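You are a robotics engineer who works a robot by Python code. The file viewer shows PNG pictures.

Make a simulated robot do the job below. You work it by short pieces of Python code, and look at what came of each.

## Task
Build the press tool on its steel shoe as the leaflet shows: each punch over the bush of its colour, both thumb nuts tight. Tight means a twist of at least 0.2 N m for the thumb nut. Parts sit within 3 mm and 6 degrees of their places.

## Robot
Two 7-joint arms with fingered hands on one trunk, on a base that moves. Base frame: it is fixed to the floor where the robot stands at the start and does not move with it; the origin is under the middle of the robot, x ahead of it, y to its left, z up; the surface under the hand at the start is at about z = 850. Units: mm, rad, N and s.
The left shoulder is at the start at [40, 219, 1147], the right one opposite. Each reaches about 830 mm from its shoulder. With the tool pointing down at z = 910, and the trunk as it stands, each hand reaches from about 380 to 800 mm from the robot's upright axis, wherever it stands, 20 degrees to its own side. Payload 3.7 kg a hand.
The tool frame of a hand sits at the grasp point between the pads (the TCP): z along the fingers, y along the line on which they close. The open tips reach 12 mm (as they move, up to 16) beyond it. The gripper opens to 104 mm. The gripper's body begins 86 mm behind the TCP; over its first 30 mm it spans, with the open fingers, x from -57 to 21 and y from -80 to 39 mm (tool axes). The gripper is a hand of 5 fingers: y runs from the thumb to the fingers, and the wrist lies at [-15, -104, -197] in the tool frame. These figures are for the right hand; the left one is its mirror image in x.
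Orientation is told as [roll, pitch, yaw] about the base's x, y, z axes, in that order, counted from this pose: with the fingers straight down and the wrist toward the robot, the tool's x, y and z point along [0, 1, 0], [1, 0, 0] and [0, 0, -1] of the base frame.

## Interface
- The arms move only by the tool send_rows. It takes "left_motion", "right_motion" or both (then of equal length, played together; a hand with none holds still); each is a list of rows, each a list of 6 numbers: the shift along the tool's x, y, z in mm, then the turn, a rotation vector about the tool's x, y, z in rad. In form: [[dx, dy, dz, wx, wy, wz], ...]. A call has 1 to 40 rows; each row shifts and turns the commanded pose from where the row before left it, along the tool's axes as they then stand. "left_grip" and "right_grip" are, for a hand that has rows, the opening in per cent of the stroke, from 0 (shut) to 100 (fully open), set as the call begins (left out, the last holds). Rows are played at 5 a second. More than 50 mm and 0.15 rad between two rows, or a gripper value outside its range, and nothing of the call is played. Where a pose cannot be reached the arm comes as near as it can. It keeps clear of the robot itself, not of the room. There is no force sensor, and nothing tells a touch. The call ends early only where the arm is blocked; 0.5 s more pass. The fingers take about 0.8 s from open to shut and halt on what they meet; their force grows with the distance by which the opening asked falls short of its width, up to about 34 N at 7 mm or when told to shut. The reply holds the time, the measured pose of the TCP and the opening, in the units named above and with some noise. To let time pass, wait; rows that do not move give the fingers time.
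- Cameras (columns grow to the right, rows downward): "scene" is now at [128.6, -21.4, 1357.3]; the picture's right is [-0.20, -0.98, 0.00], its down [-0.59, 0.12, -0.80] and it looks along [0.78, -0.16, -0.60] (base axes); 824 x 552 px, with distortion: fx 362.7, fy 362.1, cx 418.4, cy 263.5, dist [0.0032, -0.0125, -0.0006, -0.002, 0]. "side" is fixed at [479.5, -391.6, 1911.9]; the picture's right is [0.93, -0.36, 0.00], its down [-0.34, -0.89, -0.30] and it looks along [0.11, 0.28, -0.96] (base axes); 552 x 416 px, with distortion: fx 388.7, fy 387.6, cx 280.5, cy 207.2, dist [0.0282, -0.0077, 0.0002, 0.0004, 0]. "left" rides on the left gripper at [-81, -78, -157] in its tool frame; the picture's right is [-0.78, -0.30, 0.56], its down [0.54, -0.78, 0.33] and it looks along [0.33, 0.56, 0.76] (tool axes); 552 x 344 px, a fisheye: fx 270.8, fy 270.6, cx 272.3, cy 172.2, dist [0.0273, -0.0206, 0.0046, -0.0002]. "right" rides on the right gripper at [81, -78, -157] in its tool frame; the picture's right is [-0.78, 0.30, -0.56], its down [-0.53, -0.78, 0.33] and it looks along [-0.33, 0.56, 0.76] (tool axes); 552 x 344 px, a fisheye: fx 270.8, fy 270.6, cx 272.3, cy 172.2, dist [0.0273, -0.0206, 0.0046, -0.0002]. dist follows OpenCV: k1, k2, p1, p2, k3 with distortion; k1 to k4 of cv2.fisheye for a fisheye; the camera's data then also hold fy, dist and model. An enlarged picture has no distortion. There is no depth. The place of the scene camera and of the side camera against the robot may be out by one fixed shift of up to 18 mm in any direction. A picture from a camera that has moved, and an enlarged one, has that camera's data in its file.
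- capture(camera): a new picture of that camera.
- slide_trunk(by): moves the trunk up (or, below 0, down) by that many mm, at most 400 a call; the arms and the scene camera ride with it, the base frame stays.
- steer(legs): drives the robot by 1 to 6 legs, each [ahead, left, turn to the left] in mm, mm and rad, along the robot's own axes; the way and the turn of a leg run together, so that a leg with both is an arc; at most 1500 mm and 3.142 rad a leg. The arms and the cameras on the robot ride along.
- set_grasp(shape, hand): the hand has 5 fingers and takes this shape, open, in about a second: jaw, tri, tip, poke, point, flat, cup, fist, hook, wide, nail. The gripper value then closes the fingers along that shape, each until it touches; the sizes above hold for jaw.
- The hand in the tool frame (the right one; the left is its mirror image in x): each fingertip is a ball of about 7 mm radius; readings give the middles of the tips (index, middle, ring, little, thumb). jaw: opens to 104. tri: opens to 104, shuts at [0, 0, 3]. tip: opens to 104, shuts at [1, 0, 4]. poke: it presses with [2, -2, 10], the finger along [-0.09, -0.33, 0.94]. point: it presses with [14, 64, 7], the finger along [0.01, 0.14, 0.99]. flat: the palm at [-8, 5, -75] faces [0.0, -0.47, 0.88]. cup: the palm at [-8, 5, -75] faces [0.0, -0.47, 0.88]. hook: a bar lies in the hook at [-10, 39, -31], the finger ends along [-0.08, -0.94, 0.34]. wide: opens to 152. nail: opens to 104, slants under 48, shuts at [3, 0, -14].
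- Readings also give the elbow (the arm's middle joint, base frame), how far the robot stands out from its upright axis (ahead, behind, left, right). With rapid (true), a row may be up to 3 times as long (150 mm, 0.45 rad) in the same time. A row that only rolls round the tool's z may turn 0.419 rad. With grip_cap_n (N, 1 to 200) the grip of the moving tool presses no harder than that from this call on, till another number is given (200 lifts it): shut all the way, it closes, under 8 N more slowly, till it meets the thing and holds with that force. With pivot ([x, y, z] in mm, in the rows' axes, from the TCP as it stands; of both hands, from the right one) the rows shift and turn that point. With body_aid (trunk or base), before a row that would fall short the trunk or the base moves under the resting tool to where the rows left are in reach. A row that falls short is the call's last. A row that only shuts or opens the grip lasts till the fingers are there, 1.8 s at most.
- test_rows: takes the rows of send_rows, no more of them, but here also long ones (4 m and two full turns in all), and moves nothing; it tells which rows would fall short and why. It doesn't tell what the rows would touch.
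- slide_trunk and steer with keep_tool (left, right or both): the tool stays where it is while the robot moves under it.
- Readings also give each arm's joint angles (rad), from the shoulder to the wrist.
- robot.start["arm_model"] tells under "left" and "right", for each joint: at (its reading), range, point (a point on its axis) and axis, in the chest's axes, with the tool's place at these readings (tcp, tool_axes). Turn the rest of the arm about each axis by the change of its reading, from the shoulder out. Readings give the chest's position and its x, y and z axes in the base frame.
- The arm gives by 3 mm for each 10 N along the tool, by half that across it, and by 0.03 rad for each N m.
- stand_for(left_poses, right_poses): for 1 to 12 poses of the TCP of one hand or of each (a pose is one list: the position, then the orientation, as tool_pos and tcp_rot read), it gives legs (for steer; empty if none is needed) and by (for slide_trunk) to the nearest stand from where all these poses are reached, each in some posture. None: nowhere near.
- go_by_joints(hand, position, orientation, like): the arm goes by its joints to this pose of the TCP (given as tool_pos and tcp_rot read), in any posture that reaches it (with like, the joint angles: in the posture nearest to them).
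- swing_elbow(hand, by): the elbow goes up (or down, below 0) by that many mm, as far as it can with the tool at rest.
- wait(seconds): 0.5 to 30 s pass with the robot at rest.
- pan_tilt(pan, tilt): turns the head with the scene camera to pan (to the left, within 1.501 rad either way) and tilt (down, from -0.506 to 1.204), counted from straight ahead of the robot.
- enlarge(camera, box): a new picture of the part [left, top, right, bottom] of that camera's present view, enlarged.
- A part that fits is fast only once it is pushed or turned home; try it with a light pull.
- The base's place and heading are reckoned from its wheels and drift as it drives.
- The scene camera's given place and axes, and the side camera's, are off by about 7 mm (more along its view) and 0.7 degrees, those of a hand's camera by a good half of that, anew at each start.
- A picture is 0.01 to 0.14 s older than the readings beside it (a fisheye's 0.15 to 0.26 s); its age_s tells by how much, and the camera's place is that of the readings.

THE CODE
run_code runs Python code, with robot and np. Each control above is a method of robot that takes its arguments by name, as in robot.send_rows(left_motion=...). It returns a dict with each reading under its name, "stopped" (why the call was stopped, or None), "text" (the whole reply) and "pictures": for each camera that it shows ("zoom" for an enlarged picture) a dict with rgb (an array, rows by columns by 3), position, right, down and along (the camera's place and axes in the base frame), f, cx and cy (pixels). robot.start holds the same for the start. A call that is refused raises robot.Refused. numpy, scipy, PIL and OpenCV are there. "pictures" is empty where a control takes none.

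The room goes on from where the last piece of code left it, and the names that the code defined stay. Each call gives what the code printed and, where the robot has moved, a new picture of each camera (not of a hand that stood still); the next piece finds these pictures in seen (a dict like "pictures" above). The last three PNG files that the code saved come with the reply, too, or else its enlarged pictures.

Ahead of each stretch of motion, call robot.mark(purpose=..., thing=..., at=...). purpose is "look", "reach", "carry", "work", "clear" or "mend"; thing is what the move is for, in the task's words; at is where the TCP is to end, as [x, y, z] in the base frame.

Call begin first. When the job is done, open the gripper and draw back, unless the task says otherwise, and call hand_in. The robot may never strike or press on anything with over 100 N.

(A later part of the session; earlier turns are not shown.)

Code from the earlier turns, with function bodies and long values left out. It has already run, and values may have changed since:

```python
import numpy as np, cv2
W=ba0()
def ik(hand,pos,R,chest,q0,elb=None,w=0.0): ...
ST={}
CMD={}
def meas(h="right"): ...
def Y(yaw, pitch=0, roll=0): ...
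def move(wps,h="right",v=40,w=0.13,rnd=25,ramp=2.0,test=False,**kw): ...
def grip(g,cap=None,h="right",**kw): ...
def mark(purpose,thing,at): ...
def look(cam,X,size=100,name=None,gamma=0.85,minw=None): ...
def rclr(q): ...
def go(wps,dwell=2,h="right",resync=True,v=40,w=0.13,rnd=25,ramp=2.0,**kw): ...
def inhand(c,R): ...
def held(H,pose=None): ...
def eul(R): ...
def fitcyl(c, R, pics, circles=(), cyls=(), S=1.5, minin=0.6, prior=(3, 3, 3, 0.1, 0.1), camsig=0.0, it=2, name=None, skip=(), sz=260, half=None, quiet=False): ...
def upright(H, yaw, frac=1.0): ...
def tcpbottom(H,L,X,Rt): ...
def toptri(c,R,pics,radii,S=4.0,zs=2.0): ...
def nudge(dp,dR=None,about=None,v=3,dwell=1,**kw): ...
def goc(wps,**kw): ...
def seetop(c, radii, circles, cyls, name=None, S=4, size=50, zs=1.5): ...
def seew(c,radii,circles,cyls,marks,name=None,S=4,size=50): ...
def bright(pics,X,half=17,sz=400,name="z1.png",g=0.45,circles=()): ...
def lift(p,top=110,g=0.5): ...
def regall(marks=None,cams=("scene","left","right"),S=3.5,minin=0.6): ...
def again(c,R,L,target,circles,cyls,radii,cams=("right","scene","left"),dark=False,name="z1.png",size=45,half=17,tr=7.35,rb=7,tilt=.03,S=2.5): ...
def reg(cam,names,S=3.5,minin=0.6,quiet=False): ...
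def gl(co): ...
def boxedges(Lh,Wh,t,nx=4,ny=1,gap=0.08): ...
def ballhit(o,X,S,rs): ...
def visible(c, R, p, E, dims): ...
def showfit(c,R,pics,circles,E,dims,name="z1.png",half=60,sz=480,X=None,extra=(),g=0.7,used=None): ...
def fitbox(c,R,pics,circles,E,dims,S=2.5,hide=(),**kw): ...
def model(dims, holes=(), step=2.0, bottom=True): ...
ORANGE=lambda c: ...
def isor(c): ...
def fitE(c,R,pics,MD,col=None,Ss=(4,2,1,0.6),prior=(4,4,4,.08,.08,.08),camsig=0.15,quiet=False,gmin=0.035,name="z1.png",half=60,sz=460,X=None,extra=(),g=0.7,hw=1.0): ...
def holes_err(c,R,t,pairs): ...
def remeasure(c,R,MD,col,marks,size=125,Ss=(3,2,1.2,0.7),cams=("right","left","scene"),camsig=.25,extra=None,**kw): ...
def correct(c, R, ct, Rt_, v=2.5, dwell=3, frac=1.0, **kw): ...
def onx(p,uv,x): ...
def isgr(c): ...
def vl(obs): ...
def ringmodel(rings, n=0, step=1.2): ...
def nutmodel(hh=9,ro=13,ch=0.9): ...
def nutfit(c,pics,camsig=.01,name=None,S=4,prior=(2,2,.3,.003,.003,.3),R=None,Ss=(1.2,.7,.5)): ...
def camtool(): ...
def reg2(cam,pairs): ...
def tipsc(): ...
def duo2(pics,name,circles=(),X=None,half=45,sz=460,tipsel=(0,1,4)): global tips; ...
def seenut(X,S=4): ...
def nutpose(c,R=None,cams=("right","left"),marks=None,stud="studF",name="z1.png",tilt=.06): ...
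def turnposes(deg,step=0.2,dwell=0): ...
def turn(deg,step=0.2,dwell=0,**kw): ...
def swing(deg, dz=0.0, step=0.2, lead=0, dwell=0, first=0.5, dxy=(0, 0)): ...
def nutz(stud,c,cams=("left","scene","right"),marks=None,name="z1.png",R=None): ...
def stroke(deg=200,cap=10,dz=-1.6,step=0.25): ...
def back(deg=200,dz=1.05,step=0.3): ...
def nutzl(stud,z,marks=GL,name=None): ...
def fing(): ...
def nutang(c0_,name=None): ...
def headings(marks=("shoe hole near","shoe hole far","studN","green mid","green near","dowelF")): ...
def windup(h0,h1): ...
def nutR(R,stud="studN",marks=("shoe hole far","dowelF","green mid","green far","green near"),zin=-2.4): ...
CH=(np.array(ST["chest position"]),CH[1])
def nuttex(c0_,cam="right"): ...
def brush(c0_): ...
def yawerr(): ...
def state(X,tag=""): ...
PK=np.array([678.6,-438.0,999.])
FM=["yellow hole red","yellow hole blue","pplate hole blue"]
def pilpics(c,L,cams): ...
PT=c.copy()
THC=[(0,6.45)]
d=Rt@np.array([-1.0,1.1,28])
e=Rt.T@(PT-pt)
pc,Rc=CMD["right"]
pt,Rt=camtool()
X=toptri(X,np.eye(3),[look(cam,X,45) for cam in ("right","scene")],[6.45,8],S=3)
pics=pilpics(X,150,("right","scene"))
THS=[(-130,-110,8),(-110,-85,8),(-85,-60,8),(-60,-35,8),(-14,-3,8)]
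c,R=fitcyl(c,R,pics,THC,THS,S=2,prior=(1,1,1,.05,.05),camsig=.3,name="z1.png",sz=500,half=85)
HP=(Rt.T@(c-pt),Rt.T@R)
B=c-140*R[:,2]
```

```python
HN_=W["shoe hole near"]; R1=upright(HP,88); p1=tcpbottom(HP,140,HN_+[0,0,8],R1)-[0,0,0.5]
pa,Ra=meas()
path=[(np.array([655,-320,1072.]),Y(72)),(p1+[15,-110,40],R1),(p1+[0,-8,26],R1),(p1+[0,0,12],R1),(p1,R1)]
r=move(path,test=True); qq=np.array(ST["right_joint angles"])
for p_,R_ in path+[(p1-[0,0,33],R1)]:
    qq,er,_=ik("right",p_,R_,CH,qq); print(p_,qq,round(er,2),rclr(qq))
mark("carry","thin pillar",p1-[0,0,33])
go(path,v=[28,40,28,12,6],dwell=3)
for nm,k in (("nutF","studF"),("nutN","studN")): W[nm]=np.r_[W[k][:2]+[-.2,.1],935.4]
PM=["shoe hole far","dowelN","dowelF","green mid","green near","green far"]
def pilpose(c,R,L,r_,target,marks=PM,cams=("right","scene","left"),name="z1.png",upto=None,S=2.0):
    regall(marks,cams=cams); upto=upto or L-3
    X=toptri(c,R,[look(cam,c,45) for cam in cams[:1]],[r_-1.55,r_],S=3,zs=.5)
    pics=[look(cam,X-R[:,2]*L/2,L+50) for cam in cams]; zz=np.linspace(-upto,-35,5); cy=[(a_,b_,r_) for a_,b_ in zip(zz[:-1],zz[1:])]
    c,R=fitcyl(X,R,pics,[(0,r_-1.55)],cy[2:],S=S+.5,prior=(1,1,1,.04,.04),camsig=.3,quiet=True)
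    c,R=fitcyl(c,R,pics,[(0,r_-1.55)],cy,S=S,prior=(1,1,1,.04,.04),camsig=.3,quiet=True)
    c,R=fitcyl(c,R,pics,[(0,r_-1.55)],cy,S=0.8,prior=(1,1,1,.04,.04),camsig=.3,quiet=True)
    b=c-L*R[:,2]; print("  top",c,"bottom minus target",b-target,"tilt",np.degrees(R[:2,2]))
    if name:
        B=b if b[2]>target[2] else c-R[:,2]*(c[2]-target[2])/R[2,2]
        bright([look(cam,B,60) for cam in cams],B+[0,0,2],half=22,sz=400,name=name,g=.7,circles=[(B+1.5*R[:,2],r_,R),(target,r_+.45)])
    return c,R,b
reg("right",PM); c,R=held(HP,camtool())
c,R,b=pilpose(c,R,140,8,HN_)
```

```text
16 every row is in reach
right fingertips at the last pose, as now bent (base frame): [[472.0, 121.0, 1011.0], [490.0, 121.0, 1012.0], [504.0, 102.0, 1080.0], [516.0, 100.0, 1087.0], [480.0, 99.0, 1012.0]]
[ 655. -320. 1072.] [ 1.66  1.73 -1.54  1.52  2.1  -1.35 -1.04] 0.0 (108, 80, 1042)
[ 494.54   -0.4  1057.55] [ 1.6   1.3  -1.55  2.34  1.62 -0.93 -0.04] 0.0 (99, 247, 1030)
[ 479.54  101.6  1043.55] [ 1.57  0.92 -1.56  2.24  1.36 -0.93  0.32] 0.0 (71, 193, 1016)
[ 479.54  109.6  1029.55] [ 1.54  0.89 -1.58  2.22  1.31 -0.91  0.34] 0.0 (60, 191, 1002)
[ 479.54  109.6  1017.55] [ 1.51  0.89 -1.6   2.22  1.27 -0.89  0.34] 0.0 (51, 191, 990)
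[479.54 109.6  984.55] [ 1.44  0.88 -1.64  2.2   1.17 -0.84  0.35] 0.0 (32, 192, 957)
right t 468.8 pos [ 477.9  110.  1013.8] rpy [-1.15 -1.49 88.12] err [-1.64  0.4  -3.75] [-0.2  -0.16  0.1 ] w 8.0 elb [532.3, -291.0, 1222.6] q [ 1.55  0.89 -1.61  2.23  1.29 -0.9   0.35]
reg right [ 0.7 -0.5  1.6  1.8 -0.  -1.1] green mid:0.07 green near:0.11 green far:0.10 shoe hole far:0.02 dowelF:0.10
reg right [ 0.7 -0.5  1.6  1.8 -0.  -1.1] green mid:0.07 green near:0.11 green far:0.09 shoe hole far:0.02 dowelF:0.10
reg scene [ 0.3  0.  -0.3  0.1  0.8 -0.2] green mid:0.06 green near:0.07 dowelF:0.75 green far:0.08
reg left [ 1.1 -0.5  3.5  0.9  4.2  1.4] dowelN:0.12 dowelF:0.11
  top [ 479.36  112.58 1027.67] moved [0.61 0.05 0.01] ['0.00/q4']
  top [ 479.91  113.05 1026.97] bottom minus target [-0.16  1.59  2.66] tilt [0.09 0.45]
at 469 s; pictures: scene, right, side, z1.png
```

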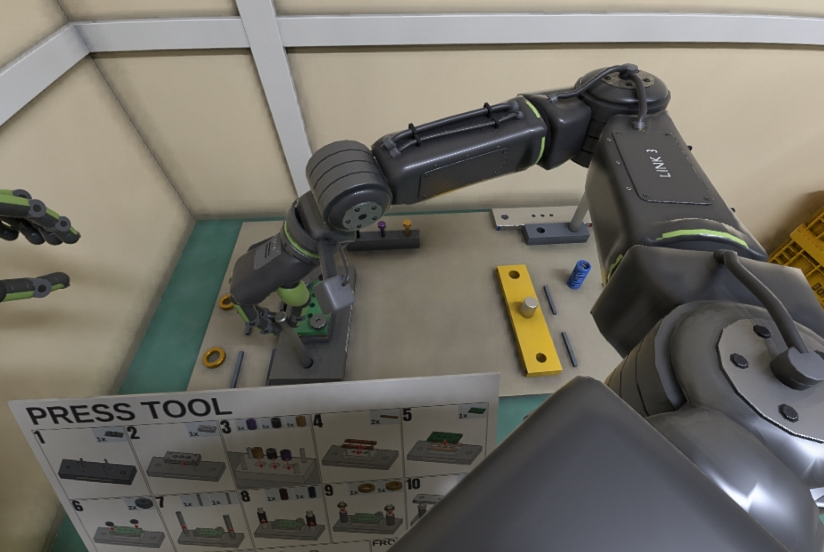

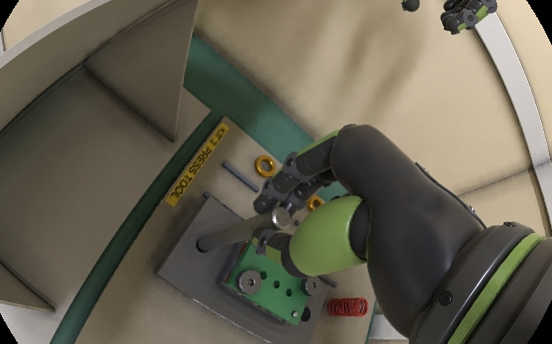

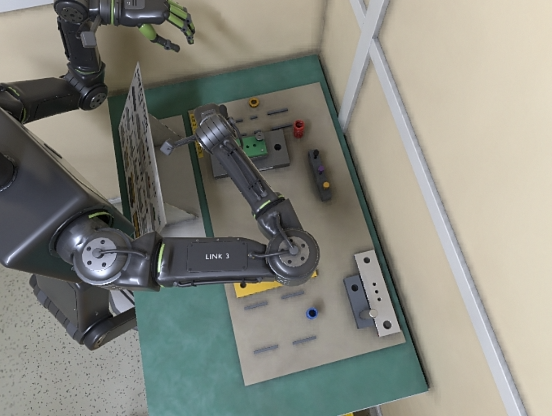

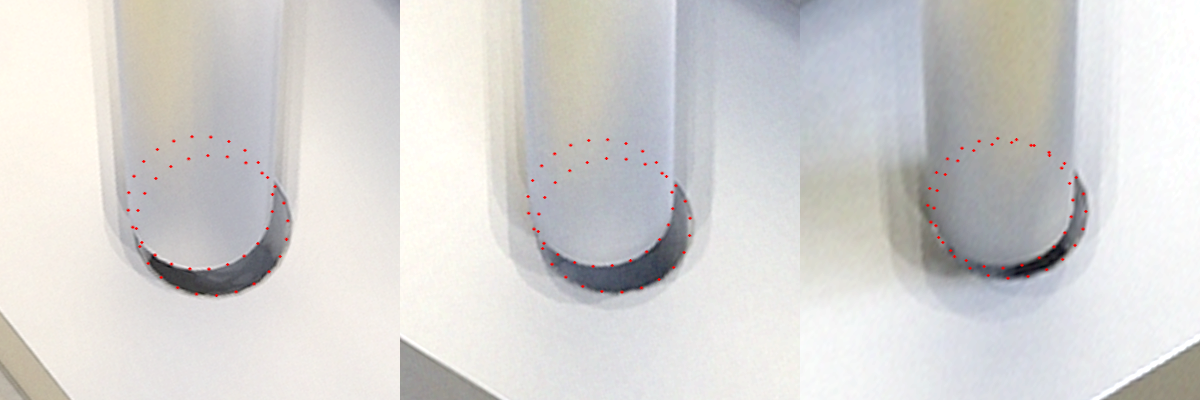

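```python
pc,Rc=CMD["right"]
goc([(pc+[0,-1.4,-1],Rc),(pc+[0,-1.8,-9],Rc)],v=[1.3,3],ramp=1,rnd=0,dwell=3)
c,R,b=pilpose(c+[0,-1.6,-8.5],R,140,8,HN_,upto=128); fing()
```

```text
right t 470.5 pos [ 478.4  107.8 1004.2] rpy [-1.03 -1.43 88.12] err [-1.14 -0.   -4.35] [-0.25 -0.05  0.11] w 8.2 elb [532.1, -294.3, 1217.5] q [ 1.52  0.89 -1.62  2.23  1.26 -0.89  0.35]
reg right [ 0.8 -0.5  0.2  0.9 -0.  -1.6] green mid:0.01 green near:0.07 green far:0.04 shoe hole far:0.02 dowelF:0.06
reg scene [ 0.2  0.   0.  -0.1  0.7 -0.1] green far:0.00
reg left [ 0.2 -0.9  0.2  0.8  0.  -0.6] dowelN:0.01
  top [ 478.98  110.52 1018.45] moved [-0.92 -0.93 -0.02] ['0.01/q4']
  top [ 479.24  110.73 1018.26] bottom minus target [ 0.57 -0.07 -6.04] tilt [-0.48  0.18]
   tips [[9.3, 11.1, 3.9], [-9.7, 10.7, 3.3], [0.4, -10.9, 3.1]] skew -1.6
at 471 s; pictures: scene, right, side, z1.png
```

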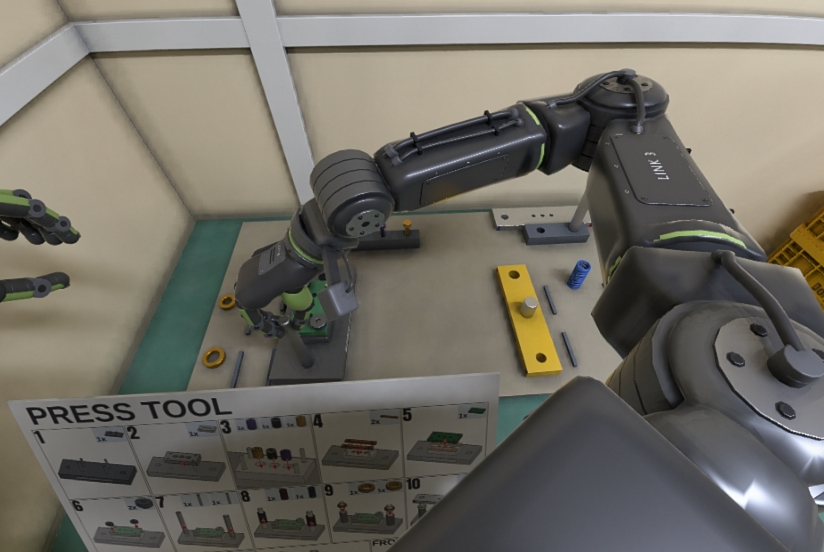

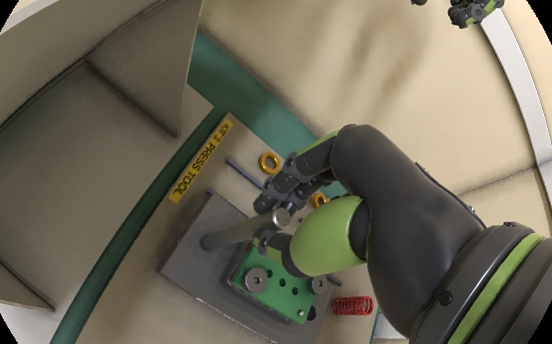

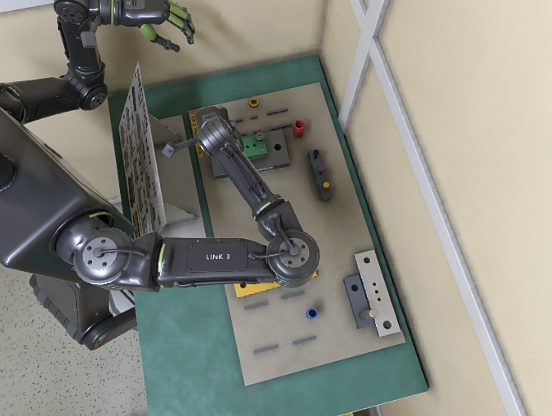

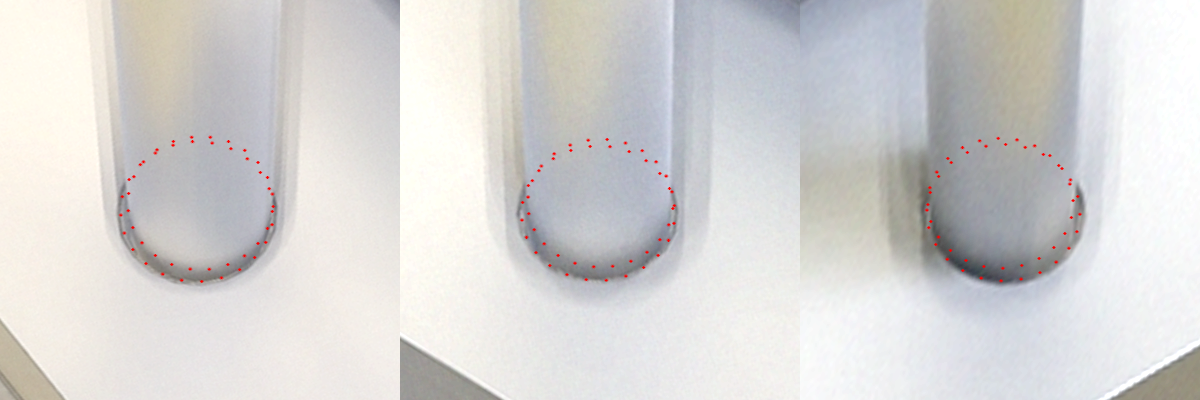

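```python
import inspect
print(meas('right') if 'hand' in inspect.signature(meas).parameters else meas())
print(CMD)
print(HP)
print(PK)
print(W)
```

```text
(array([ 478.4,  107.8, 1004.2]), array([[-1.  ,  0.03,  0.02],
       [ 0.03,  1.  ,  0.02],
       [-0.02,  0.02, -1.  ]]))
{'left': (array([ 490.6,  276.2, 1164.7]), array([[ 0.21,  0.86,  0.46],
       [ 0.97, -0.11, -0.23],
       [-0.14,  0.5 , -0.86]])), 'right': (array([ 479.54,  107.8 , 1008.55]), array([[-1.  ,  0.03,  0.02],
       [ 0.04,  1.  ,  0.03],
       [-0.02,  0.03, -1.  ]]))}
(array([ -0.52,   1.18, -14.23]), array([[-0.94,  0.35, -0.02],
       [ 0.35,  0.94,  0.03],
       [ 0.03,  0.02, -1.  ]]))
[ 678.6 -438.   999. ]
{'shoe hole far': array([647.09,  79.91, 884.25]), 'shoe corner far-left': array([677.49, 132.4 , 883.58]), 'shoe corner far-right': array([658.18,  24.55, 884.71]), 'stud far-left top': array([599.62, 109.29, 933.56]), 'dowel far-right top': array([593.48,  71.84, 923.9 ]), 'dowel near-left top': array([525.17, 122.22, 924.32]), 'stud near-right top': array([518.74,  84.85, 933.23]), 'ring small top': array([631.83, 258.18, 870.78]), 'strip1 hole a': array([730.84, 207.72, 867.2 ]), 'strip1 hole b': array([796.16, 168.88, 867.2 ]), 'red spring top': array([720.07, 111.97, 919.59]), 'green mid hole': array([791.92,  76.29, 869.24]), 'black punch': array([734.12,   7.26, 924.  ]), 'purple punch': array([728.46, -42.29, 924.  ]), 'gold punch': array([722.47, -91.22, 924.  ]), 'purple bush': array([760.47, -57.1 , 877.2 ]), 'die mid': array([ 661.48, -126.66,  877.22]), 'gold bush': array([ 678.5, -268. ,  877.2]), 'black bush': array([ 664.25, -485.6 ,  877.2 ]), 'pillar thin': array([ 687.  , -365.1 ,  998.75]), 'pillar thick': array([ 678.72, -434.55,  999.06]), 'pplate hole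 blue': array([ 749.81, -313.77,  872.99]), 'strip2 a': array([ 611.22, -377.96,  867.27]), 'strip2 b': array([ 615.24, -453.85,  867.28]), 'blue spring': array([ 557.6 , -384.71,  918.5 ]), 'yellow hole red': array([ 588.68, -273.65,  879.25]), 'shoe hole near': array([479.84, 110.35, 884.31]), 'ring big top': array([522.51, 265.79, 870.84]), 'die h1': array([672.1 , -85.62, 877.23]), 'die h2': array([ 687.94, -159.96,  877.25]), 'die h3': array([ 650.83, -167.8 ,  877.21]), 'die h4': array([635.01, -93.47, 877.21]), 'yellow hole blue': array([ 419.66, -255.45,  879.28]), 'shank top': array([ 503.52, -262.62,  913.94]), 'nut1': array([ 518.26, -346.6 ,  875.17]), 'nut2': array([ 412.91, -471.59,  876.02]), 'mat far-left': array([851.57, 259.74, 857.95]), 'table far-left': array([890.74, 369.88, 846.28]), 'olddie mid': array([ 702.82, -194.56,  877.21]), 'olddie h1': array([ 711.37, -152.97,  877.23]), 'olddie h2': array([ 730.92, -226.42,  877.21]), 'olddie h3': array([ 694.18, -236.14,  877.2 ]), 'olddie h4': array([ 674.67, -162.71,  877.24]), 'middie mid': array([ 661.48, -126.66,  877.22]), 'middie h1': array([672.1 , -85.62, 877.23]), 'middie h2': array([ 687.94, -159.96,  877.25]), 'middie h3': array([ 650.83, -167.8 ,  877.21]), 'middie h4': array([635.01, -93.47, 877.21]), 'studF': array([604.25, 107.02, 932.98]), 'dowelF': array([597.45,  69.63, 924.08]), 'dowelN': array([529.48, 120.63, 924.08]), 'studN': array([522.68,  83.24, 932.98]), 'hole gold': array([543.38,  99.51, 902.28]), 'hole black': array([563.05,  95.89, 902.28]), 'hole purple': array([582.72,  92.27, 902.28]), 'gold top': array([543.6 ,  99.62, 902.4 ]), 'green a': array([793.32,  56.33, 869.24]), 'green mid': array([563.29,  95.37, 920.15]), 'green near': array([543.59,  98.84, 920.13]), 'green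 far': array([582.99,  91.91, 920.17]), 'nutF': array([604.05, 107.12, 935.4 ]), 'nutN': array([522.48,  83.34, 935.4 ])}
at 471 s; pictures: none, as the robot has not moved
```

```python
r=nudge([0.2,0,-20.0],v=3,dwell=3)
print(meas()[0], CMD['right'][0]); fing()
c,R=held(HP); print(c)
c,R,b=pilpose(c,R,140,8,W["shoe hole near"],upto=105)
print(inhand(c,R)[0])
```

```text
right t 472.8 pos [479.8 107.7 989.6] rpy [-1.32 -1.83 88.01] err [ 0.06 -0.1   1.05] [ 0.14 -0.35 -0.02] w 8.5 elb [531.6, -292.5, 1205.9] q [ 1.48  0.89 -1.63  2.22  1.2  -0.86  0.35]
[479.8 107.7 989.6] [479.74 107.8  988.55]
   tips [[9.3, 11.1, 3.9], [-9.7, 10.7, 3.3], [0.4, -10.9, 3.1]] skew -1.6
[ 480.01  108.42 1003.87]
reg right [ 1.7 -0.4  1.1  1.  -0.1 -0.2] green mid:0.02 green near:0.06 green far:0.12 shoe hole far:0.05 dowelF:0.07
reg scene [ 0.1 -0.   0.4  0.   0.6 -0.1] green far:0.09 dowelN:0.04 dowelF:0.14
reg left [ 0.  -0.9  0.3  0.8 -0.2 -0.6] dowelN:0.01
  top [ 480.38  111.05 1003.89] moved [0.37 2.64 0.03] ['0.01/q5']
  top [ 480.86  111.61 1003.17] bottom minus target [  0.79   0.13 -21.13] tilt [0.09 0.46]
[ -1.23   4.38 -13.41]
at 473 s; pictures: scene, right, side, z1.png
```

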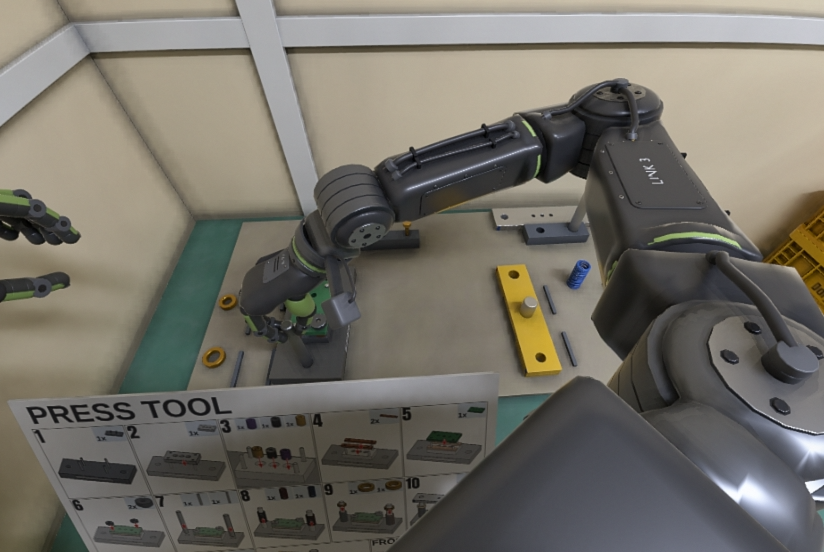

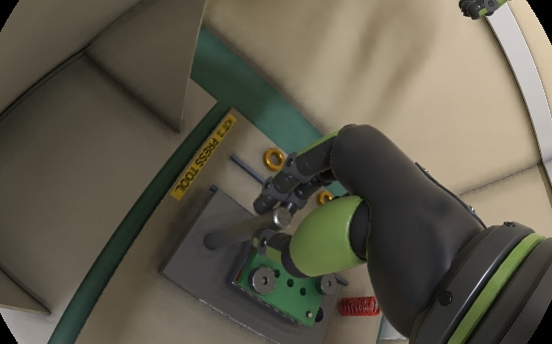

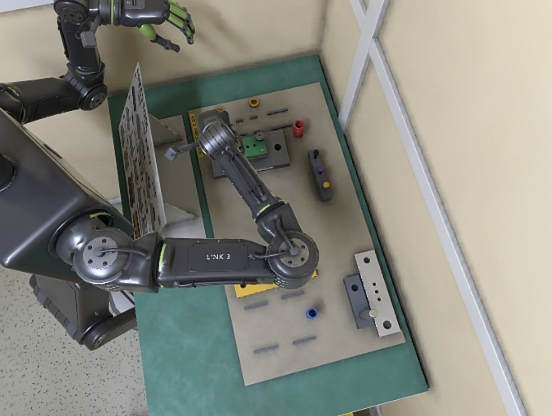

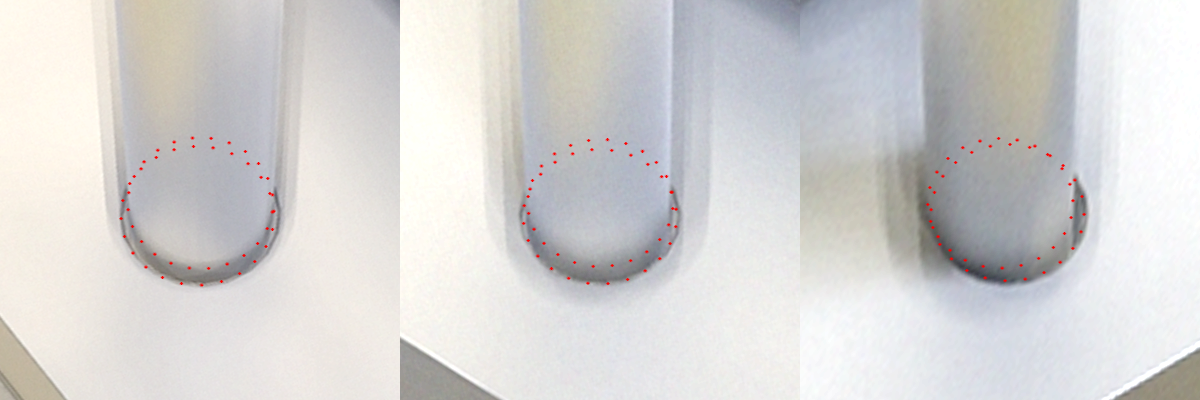

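```python
X=W["shoe hole far"]
ps=[look(cam,X,60) for cam in ("side","left","right","scene")]
ps=[p for p in ps if p is not None]
bright(ps,X,half=20,sz=360,name="z1.png",g=0.6,circles=[(X,10.4),(X-[0,0,20],10.4),(X-[0,0,25],10.4)])
bright(ps,X,half=20,sz=360,name="z2.png",g=0.5)
print(ST['text'] if 'text' in ST else '')
```

```text
at 473 s; pictures: z1.png, z2.png
```

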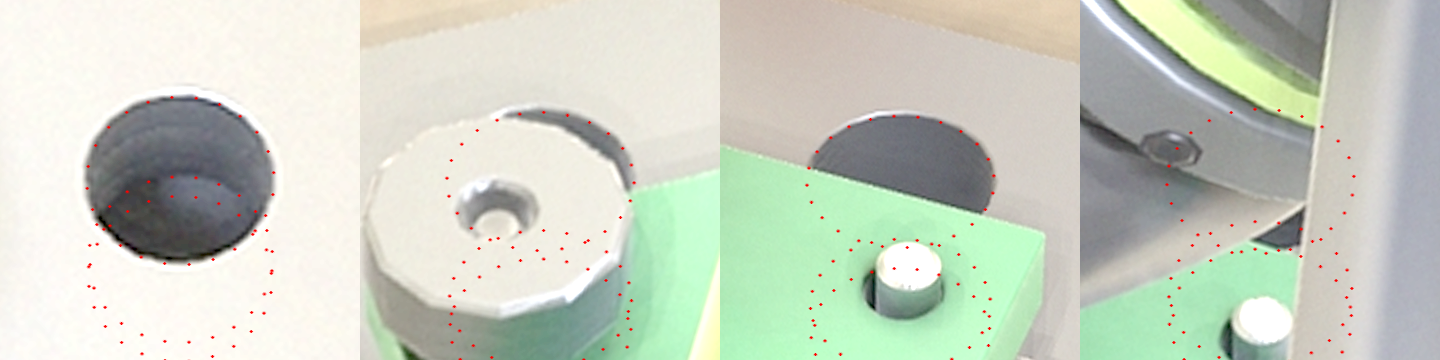

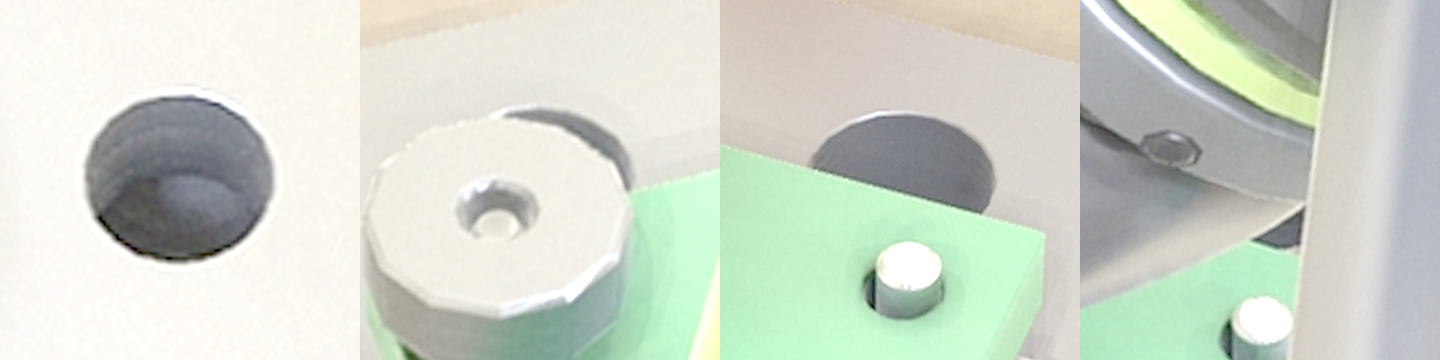

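```python
W["thin top"]=np.array([479.9,110.4,1004.3])
p,R_=meas()
Rk=Y(70); tk=PK-Rk@np.array([-0.2,1.2,-14.])
path=[(p+[0,0,55],R_),(np.array([580,-150,1075.]),Y(78)),(tk+[0,0,70],Rk),(tk+[0,0,32],Rk)]
q=np.array(ST["right_joints"]) if "right_joints" in ST else None
print([k for k in ST.keys()])
move(path,test=True)
```

```text
['stopped', 'clock', 'left_tool_pos', 'left_tcp_rot', 'left_grip_width', 'left_shape', 'left_fingertips', 'left_joint angles', 'left_elbow', 'right_tool_pos', 'right_tcp_rot', 'right_grip_width', 'right_shape', 'right_fingertips', 'right_joint angles', 'right_elbow', 'trunk travel left (down, up)', 'robot x, y, heading', 'stands out', 'chest position', 'chest axes', 'head pan, tilt', 'arm_model', "left joints allow a turn about the tool's z of", 'stopped in row 2 (left hand)', 'stopped (left hand)', "right joints allow a turn about the tool's z of"]
19 every row is in reach
right fingertips at the last pose, as now bent (base frame): [[674.0, -425.0, 1012.0], [692.0, -432.0, 1013.0], [701.0, -451.0, 1081.0], [712.0, -456.0, 1087.0], [675.0, -449.0, 1013.0]]
at 473 s; pictures: scene, side
```

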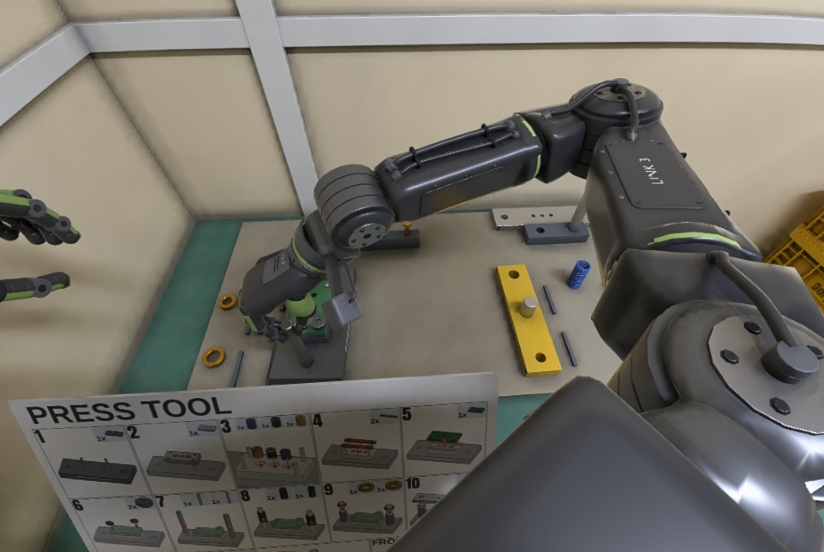

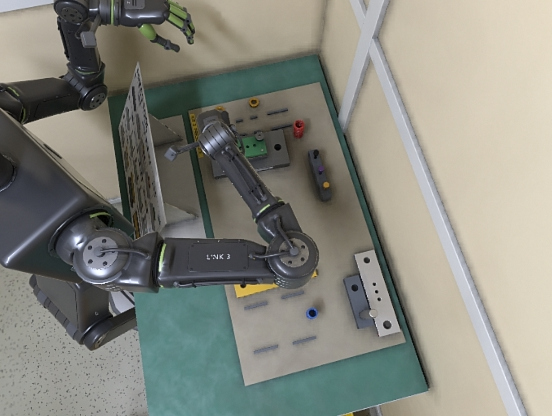

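```python
mark("clear","thin pillar",p+[0,0,55])
nudge([0,0,5],v=3,dwell=2,grip=29,cap=20)
mark("reach","thick pillar",tk)
go(path,dwell=3); fing()
reg("right",FM,minin=0.5); reg("scene",FM)
pics=[look(cam,PK,60) for cam in ("right","scene","side")]
bright([p_ for p_ in pics if p_ is not None],PK,half=25,sz=400,g=.7,circles=[(PK,8.45),(PK-[0,0,1.5],10)])
```

```text
right t 475.0 pos [478.4 106.2 987.8] rpy [-1.09 -1.49 88.12] err [-1.34 -1.6  -5.75] [-0.2  -0.11  0.1 ] w 29.9 elb [531.3, -293.6, 1207.9] q [ 1.48  0.89 -1.63  2.22  1.21 -0.86  0.35]
right t 480.2 pos [ 681.5 -436.1 1017.5] rpy [-0.06  0.17 70.07] err [3.5  2.96 0.5 ] [-0.18  0.    0.07] w 29.8 elb [371.8, -468.0, 1227.8] q [ 1.49  1.65 -1.52  1.    2.23 -1.45 -1.45]
   tips [[8.3, 22.6, 4.3], [-8.9, 22.3, 3.8], [0.0, -23.4, 2.7]] skew -0.4
reg right [-1.1 -0.3  1.  -1.1  1.8  0.4] yellow hole red:0.12 yellow hole blue:0.06 pplate hole blue:0.05
reg scene [ 0.   0.1  0.1 -0.4  0.2  0.3] yellow hole red:0.05 yellow hole blue:0.03 pplate hole blue:0.02
at 480 s; pictures: scene, right, side, z1.png
```

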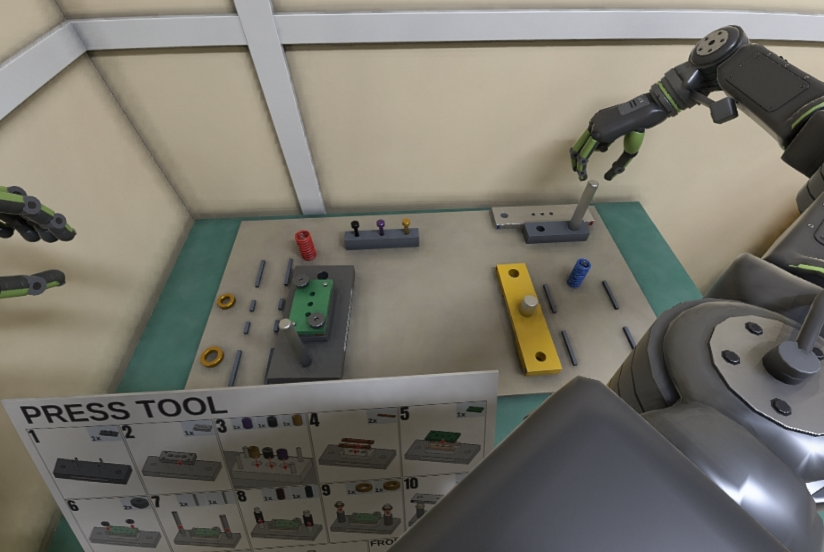

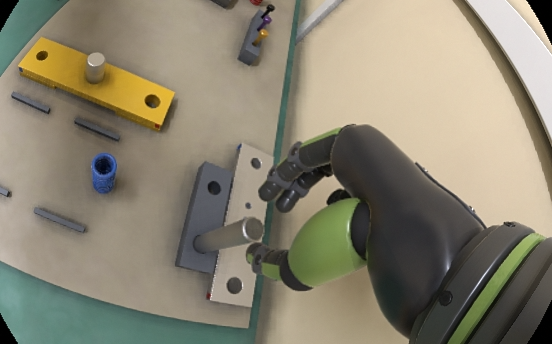

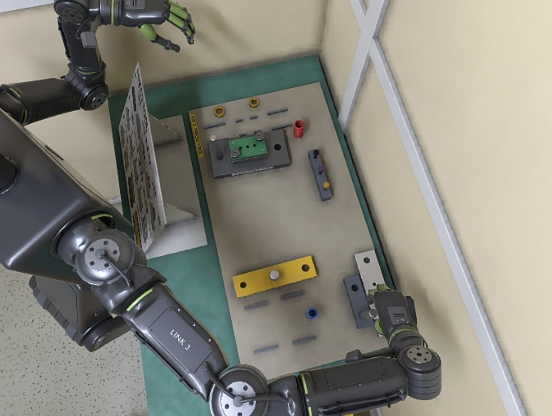

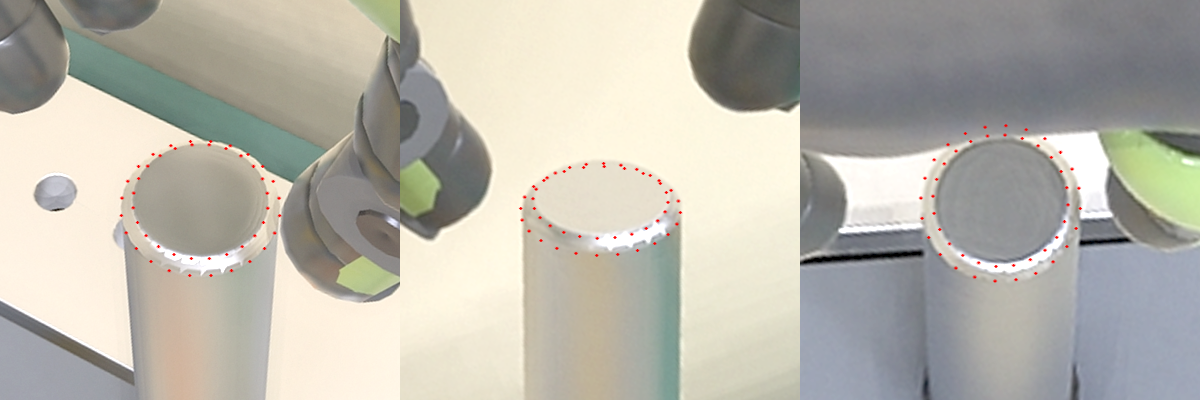

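```python
pc,Rc=camtool(); print(pc,meas()[0],eul(Rc))
print("top in hand (cam)",Rc.T@(PK-pc)," (meas)",meas()[1].T@(PK-meas()[0]))
c0,R0p=fitcyl(PK,np.eye(3),[look(cam,PK-[0,0,55],170) for cam in ("right","scene")],[(0,8.45)],[(-100,-70,10),(-70,-40,10),(-40,-10,10)],S=1.2,prior=(1,1,1,.04,.04),camsig=.3,quiet=True)
print(c0,np.degrees(R0p[:2,2]))
```

```text
[ 680.95 -435.72 1016.26] [ 681.5 -436.1 1017.5] [-179.84    0.14  159.98]
top in hand (cam) [ 1.47 -2.9  17.27]  (meas) [ 2.1  -2.72 18.51]
[ 678.49 -438.05  999.46] [-0.05  0.03]
at 480 s; pictures: 2533_zoom.png, 2534_zoom.png
```

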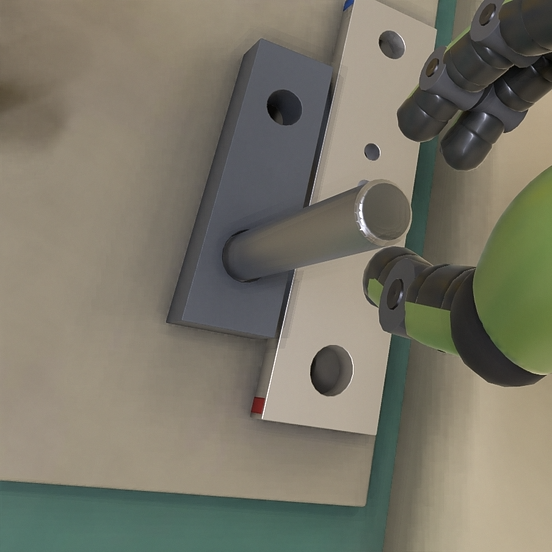

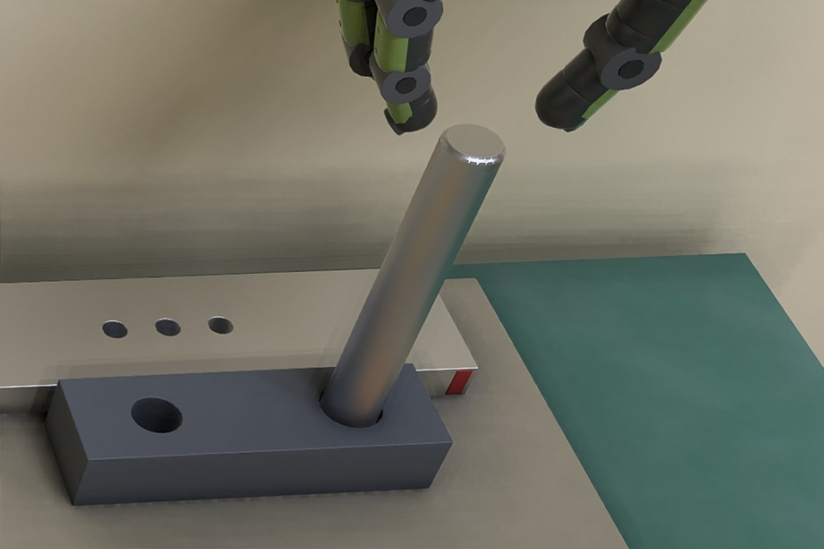

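```python
PK=np.array([678.5,-438.05,999.3])
d=Rc@(Rc.T@(PK-pc)-np.array([-0.2,1.2,-14.])); print(d)
p0,R0_=CMD["right"]
goc([(p0+[d[0],d[1],-8],R0_),(p0+d,R0_)],v=7,rnd=4,ramp=1,dwell=3)
reg("right",FM,minin=0.5); pc,Rc=camtool(); print("top in hand (cam)",Rc.T@(PK-pc)," (meas)",meas()[1].T@(PK-meas()[0])); fing()
duo2([look(cam,PK,90) for cam in ("right","scene")],"z1.png",circles=[(PK,8.45)],X=PK-[0,0,12],half=35)
```

```text
[ -3.03  -3.44 -30.96]
right t 482.1 pos [ 677.7 -442.9  988.1] rpy [-0.06  0.17 70.07] err [ 2.72 -0.4   2.06] [-0.18  0.    0.07] w 29.8 elb [373.0, -464.0, 1225.0] q [ 1.44  1.65 -1.59  0.99  2.32 -1.38 -1.53]
reg right [-1.3  0.3 -0.2 -1.4  0.6  0.4] yellow hole red:0.09 pplate hole blue:0.05 yellow hole blue:0.04
top in hand (cam) [ -0.44   3.09 -12.61]  (meas) [  0.89   4.8  -11.22]
   tips [[8.3, 22.6, 4.3], [-8.9, 22.3, 3.8], [0.0, -23.4, 2.7]] skew -0.4
at 482 s; pictures: scene, right, side, z1.png
```

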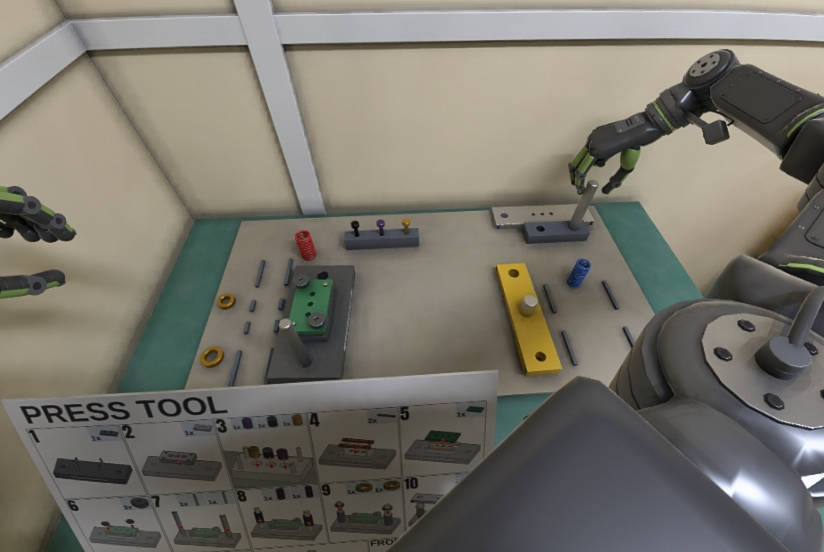

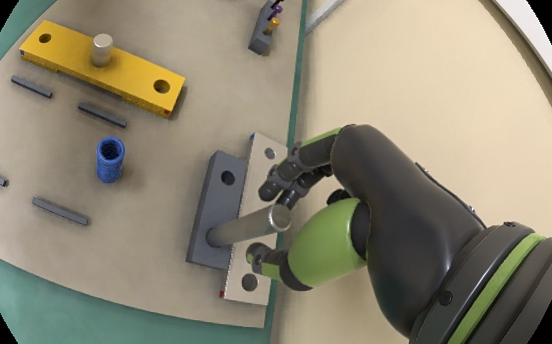

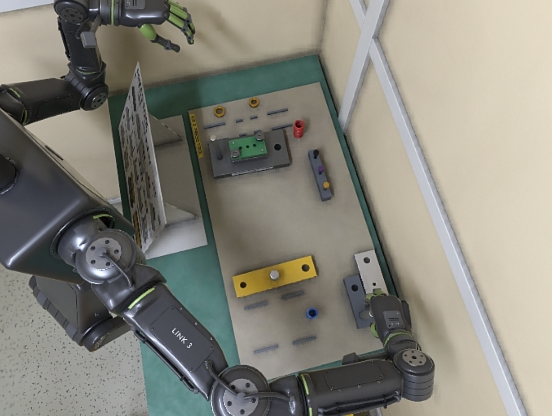

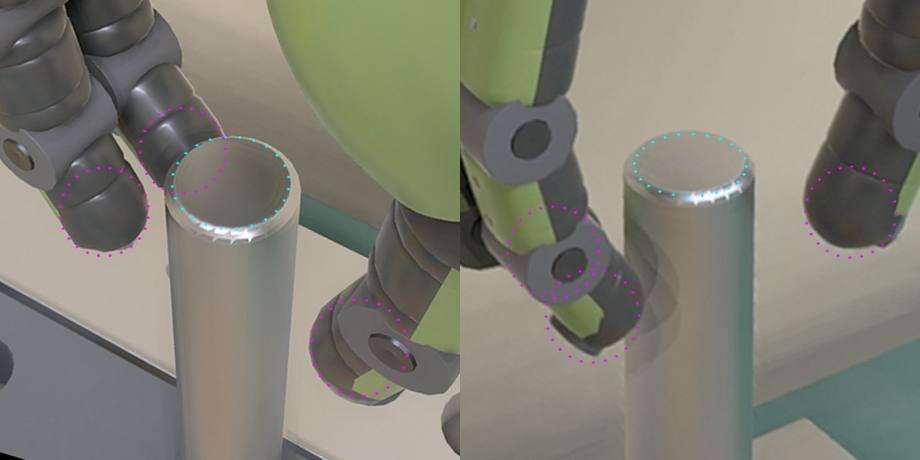

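```python
d=Rc@np.array([-0.2,1.5,1.0])
nudge(d,v=2,dwell=3,grip=0,cap=13); fing()
reg("right",FM,minin=0.5); reg("scene",FM); pc,Rc=camtool()
c0,R0p=fitcyl(PK,np.eye(3),[look(cam,PK-[0,0,55],170) for cam in ("right","scene")],[(0,8.45)],[(-100,-70,10),(-70,-40,10)],S=2,prior=(2,2,1,.04,.04),camsig=.3,quiet=True)
print(c0,np.degrees(R0p[:2,2]),"top in hand (cam)",Rc.T@(c0-pc))
duo2([look(cam,PK,90) for cam in ("right","scene")],"z1.png",circles=[(c0,8.45)],X=PK-[0,0,12],half=35)
```

```text
right t 484.2 pos [ 678.6 -439.4  986.4] rpy [-0.06  0.17 70.07] err [2.92 1.76 1.37] [-0.18  0.    0.07] w 13.0 elb [373.0, -461.3, 1223.3] q [ 1.43  1.65 -1.6   0.99  2.32 -1.37 -1.53]
   tips [[8.8, 13.3, 4.2], [-8.9, 11.9, 4.2], [-0.1, -13.7, 3.0]] skew 0.1
reg right [-2.9  0.4 -0.9 -0.4 -0.3 -0.5] yellow hole red:0.07 yellow hole blue:0.03 pplate hole blue:0.03
reg scene [ 0.   0.1  0.1 -0.3  0.3  0.2] yellow hole red:0.04 yellow hole blue:0.03 pplate hole blue:0.02
[ 677.55 -439.26  999.3 ] [-0.45 -0.4 ] top in hand (cam) [ -0.12  -0.04 -13.91]
at 484 s; pictures: scene, right, side, z1.png
```

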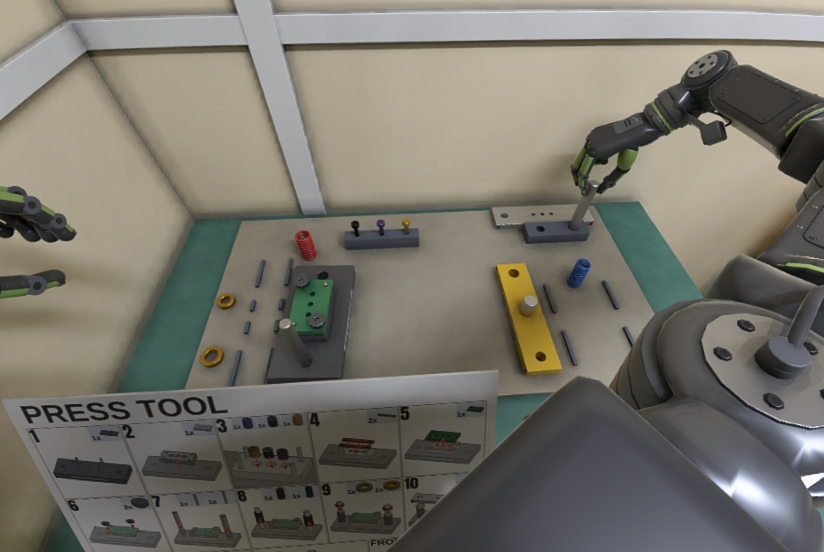

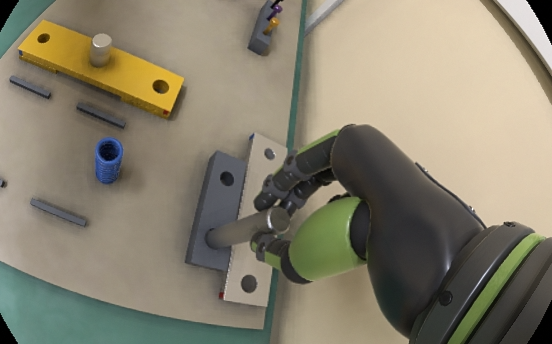

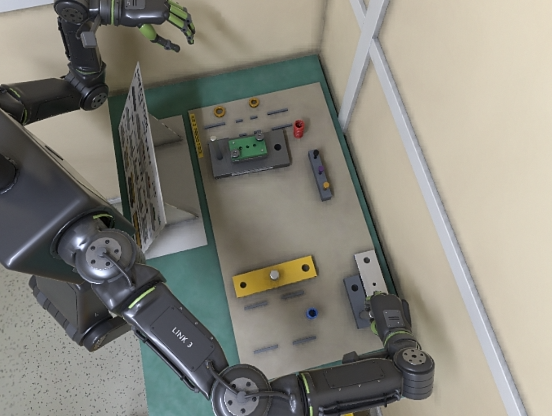

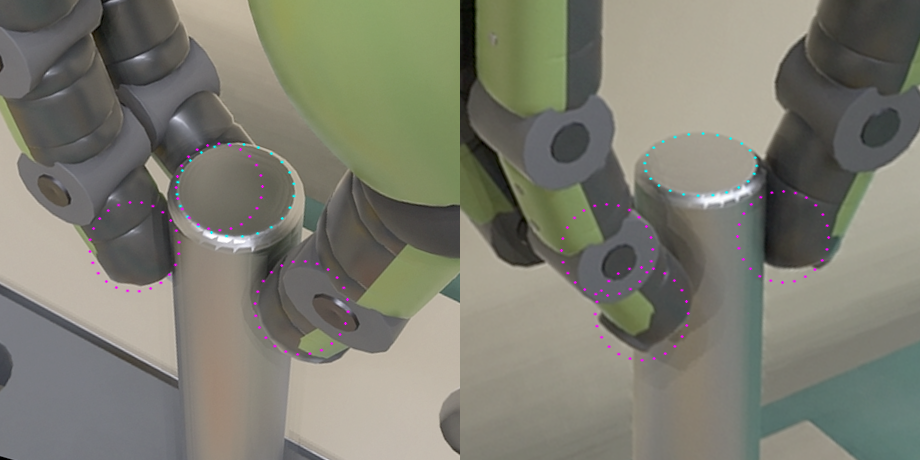

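```python
HK=inhand(c0,R0p)
mark("carry","thick pillar",W["shoe hole far"]+[0,0,106])
p0,R0_=CMD["right"]
goc([(p0+[0.5,0.5,32],R0_),(p0+[0,0,55],R0_)],v=10,rnd=5,dwell=3); fing()
c,R=held(HK)
c,R,b=pilpose(c,R,140,10,np.array([678.5,-438,887.]),marks=FM,cams=("right","scene"))
HK=inhand(c,R); print(HK)
```

```text
right t 486.5 pos [ 676.5 -437.9 1041.5] rpy [-0.06  0.06 70.19] err [0.82 3.26 1.47] [-0.07 -0.03  0.19] w 11.3 elb [368.7, -467.4, 1224.2] q [ 1.5   1.67 -1.44  1.03  2.18 -1.51 -1.4 ]
   tips [[8.2, 13.2, 3.8], [-8.9, 11.9, 4.2], [-0.1, -13.7, 3.0]] skew -0.5
reg right [-1.3 -0.3 -0.2 -0.1 -0.2  0. ] yellow hole red:0.05 yellow hole blue:0.02 pplate hole blue:0.02
reg scene [ 0.   0.1  0.1 -0.3  0.2  0.2] yellow hole red:0.05 yellow hole blue:0.03 pplate hole blue:0.02
  top [ 675.   -437.64 1054.4 ] moved [-0.45  0.15 -0.  ] ['0.00/q4']
  top [ 675.98 -437.11 1053.13] bottom minus target [-2.53  1.47 26.13] tilt [ 0.   -0.24]
(array([  0.74,   0.55, -11.63]), array([[-0.94,  0.34, -0.  ],
       [ 0.34,  0.94, -0.  ],
       [ 0.  , -0.01, -1.  ]]))
at 487 s; pictures: scene, right, side, z1.png
```

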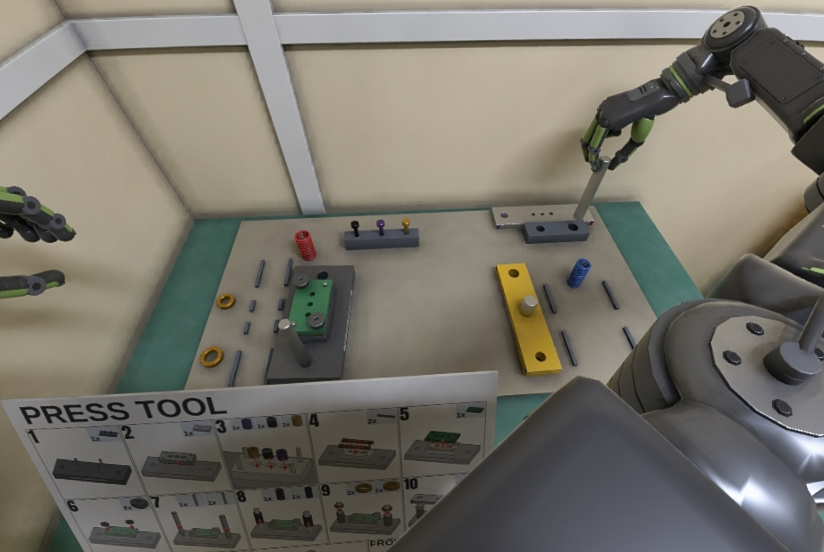

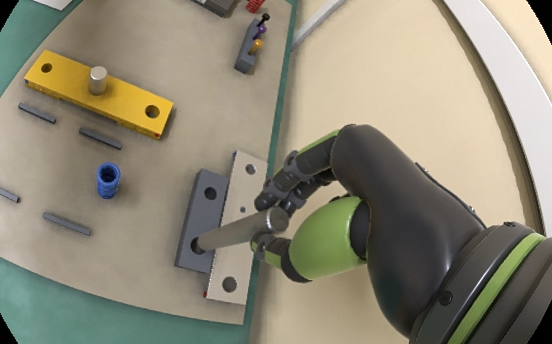

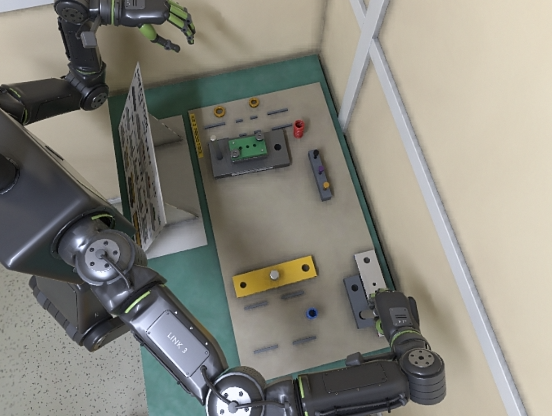

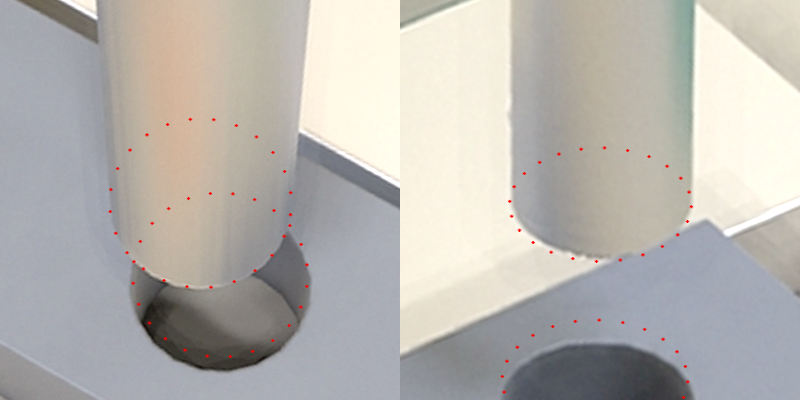

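```python
HF=W["shoe hole far"]; Rt=upright(HK,70)
path=[(tcpbottom(HK,140,np.array([670,-380,940.]),Rt),Rt),(tcpbottom(HK,140,np.array([650,40,940.]),Rt),Rt),(tcpbottom(HK,140,HF+[0,0,32],Rt),Rt),(tcpbottom(HK,140,HF+[0,0,10],Rt),Rt)]
q=np.array(ST["right_joint angles"])
for pp,RR in path[1:]+[(tcpbottom(HK,140,HF-[0,0,20],Rt),Rt)]:
    o=ik("right",pp,RR,CH,q); q_=o[0] if isinstance(o,tuple) else o; print(np.round(q_,2),rclr(q_))
move(path,test=True,v=32)
```

```text
[ 1.53  1.03 -1.43  1.8   1.56 -1.04  0.02] (104, 129, 1038)
[ 1.47  0.92 -1.42  1.76  1.46 -1.02  0.1 ] (98, 137, 1014)
[ 1.41  0.91 -1.41  1.76  1.42 -0.98  0.1 ] (97, 137, 992)
[ 1.36  0.91 -1.43  1.75  1.38 -0.93  0.1 ] (95, 137, 962)
20 every row is in reach
right fingertips at the last pose, as now bent (base frame): [[645.0, 95.0, 1021.0], [661.0, 89.0, 1021.0], [670.0, 69.0, 1091.0], [681.0, 64.0, 1096.0], [643.0, 67.0, 1022.0]]
at 487 s; pictures: scene, side
```

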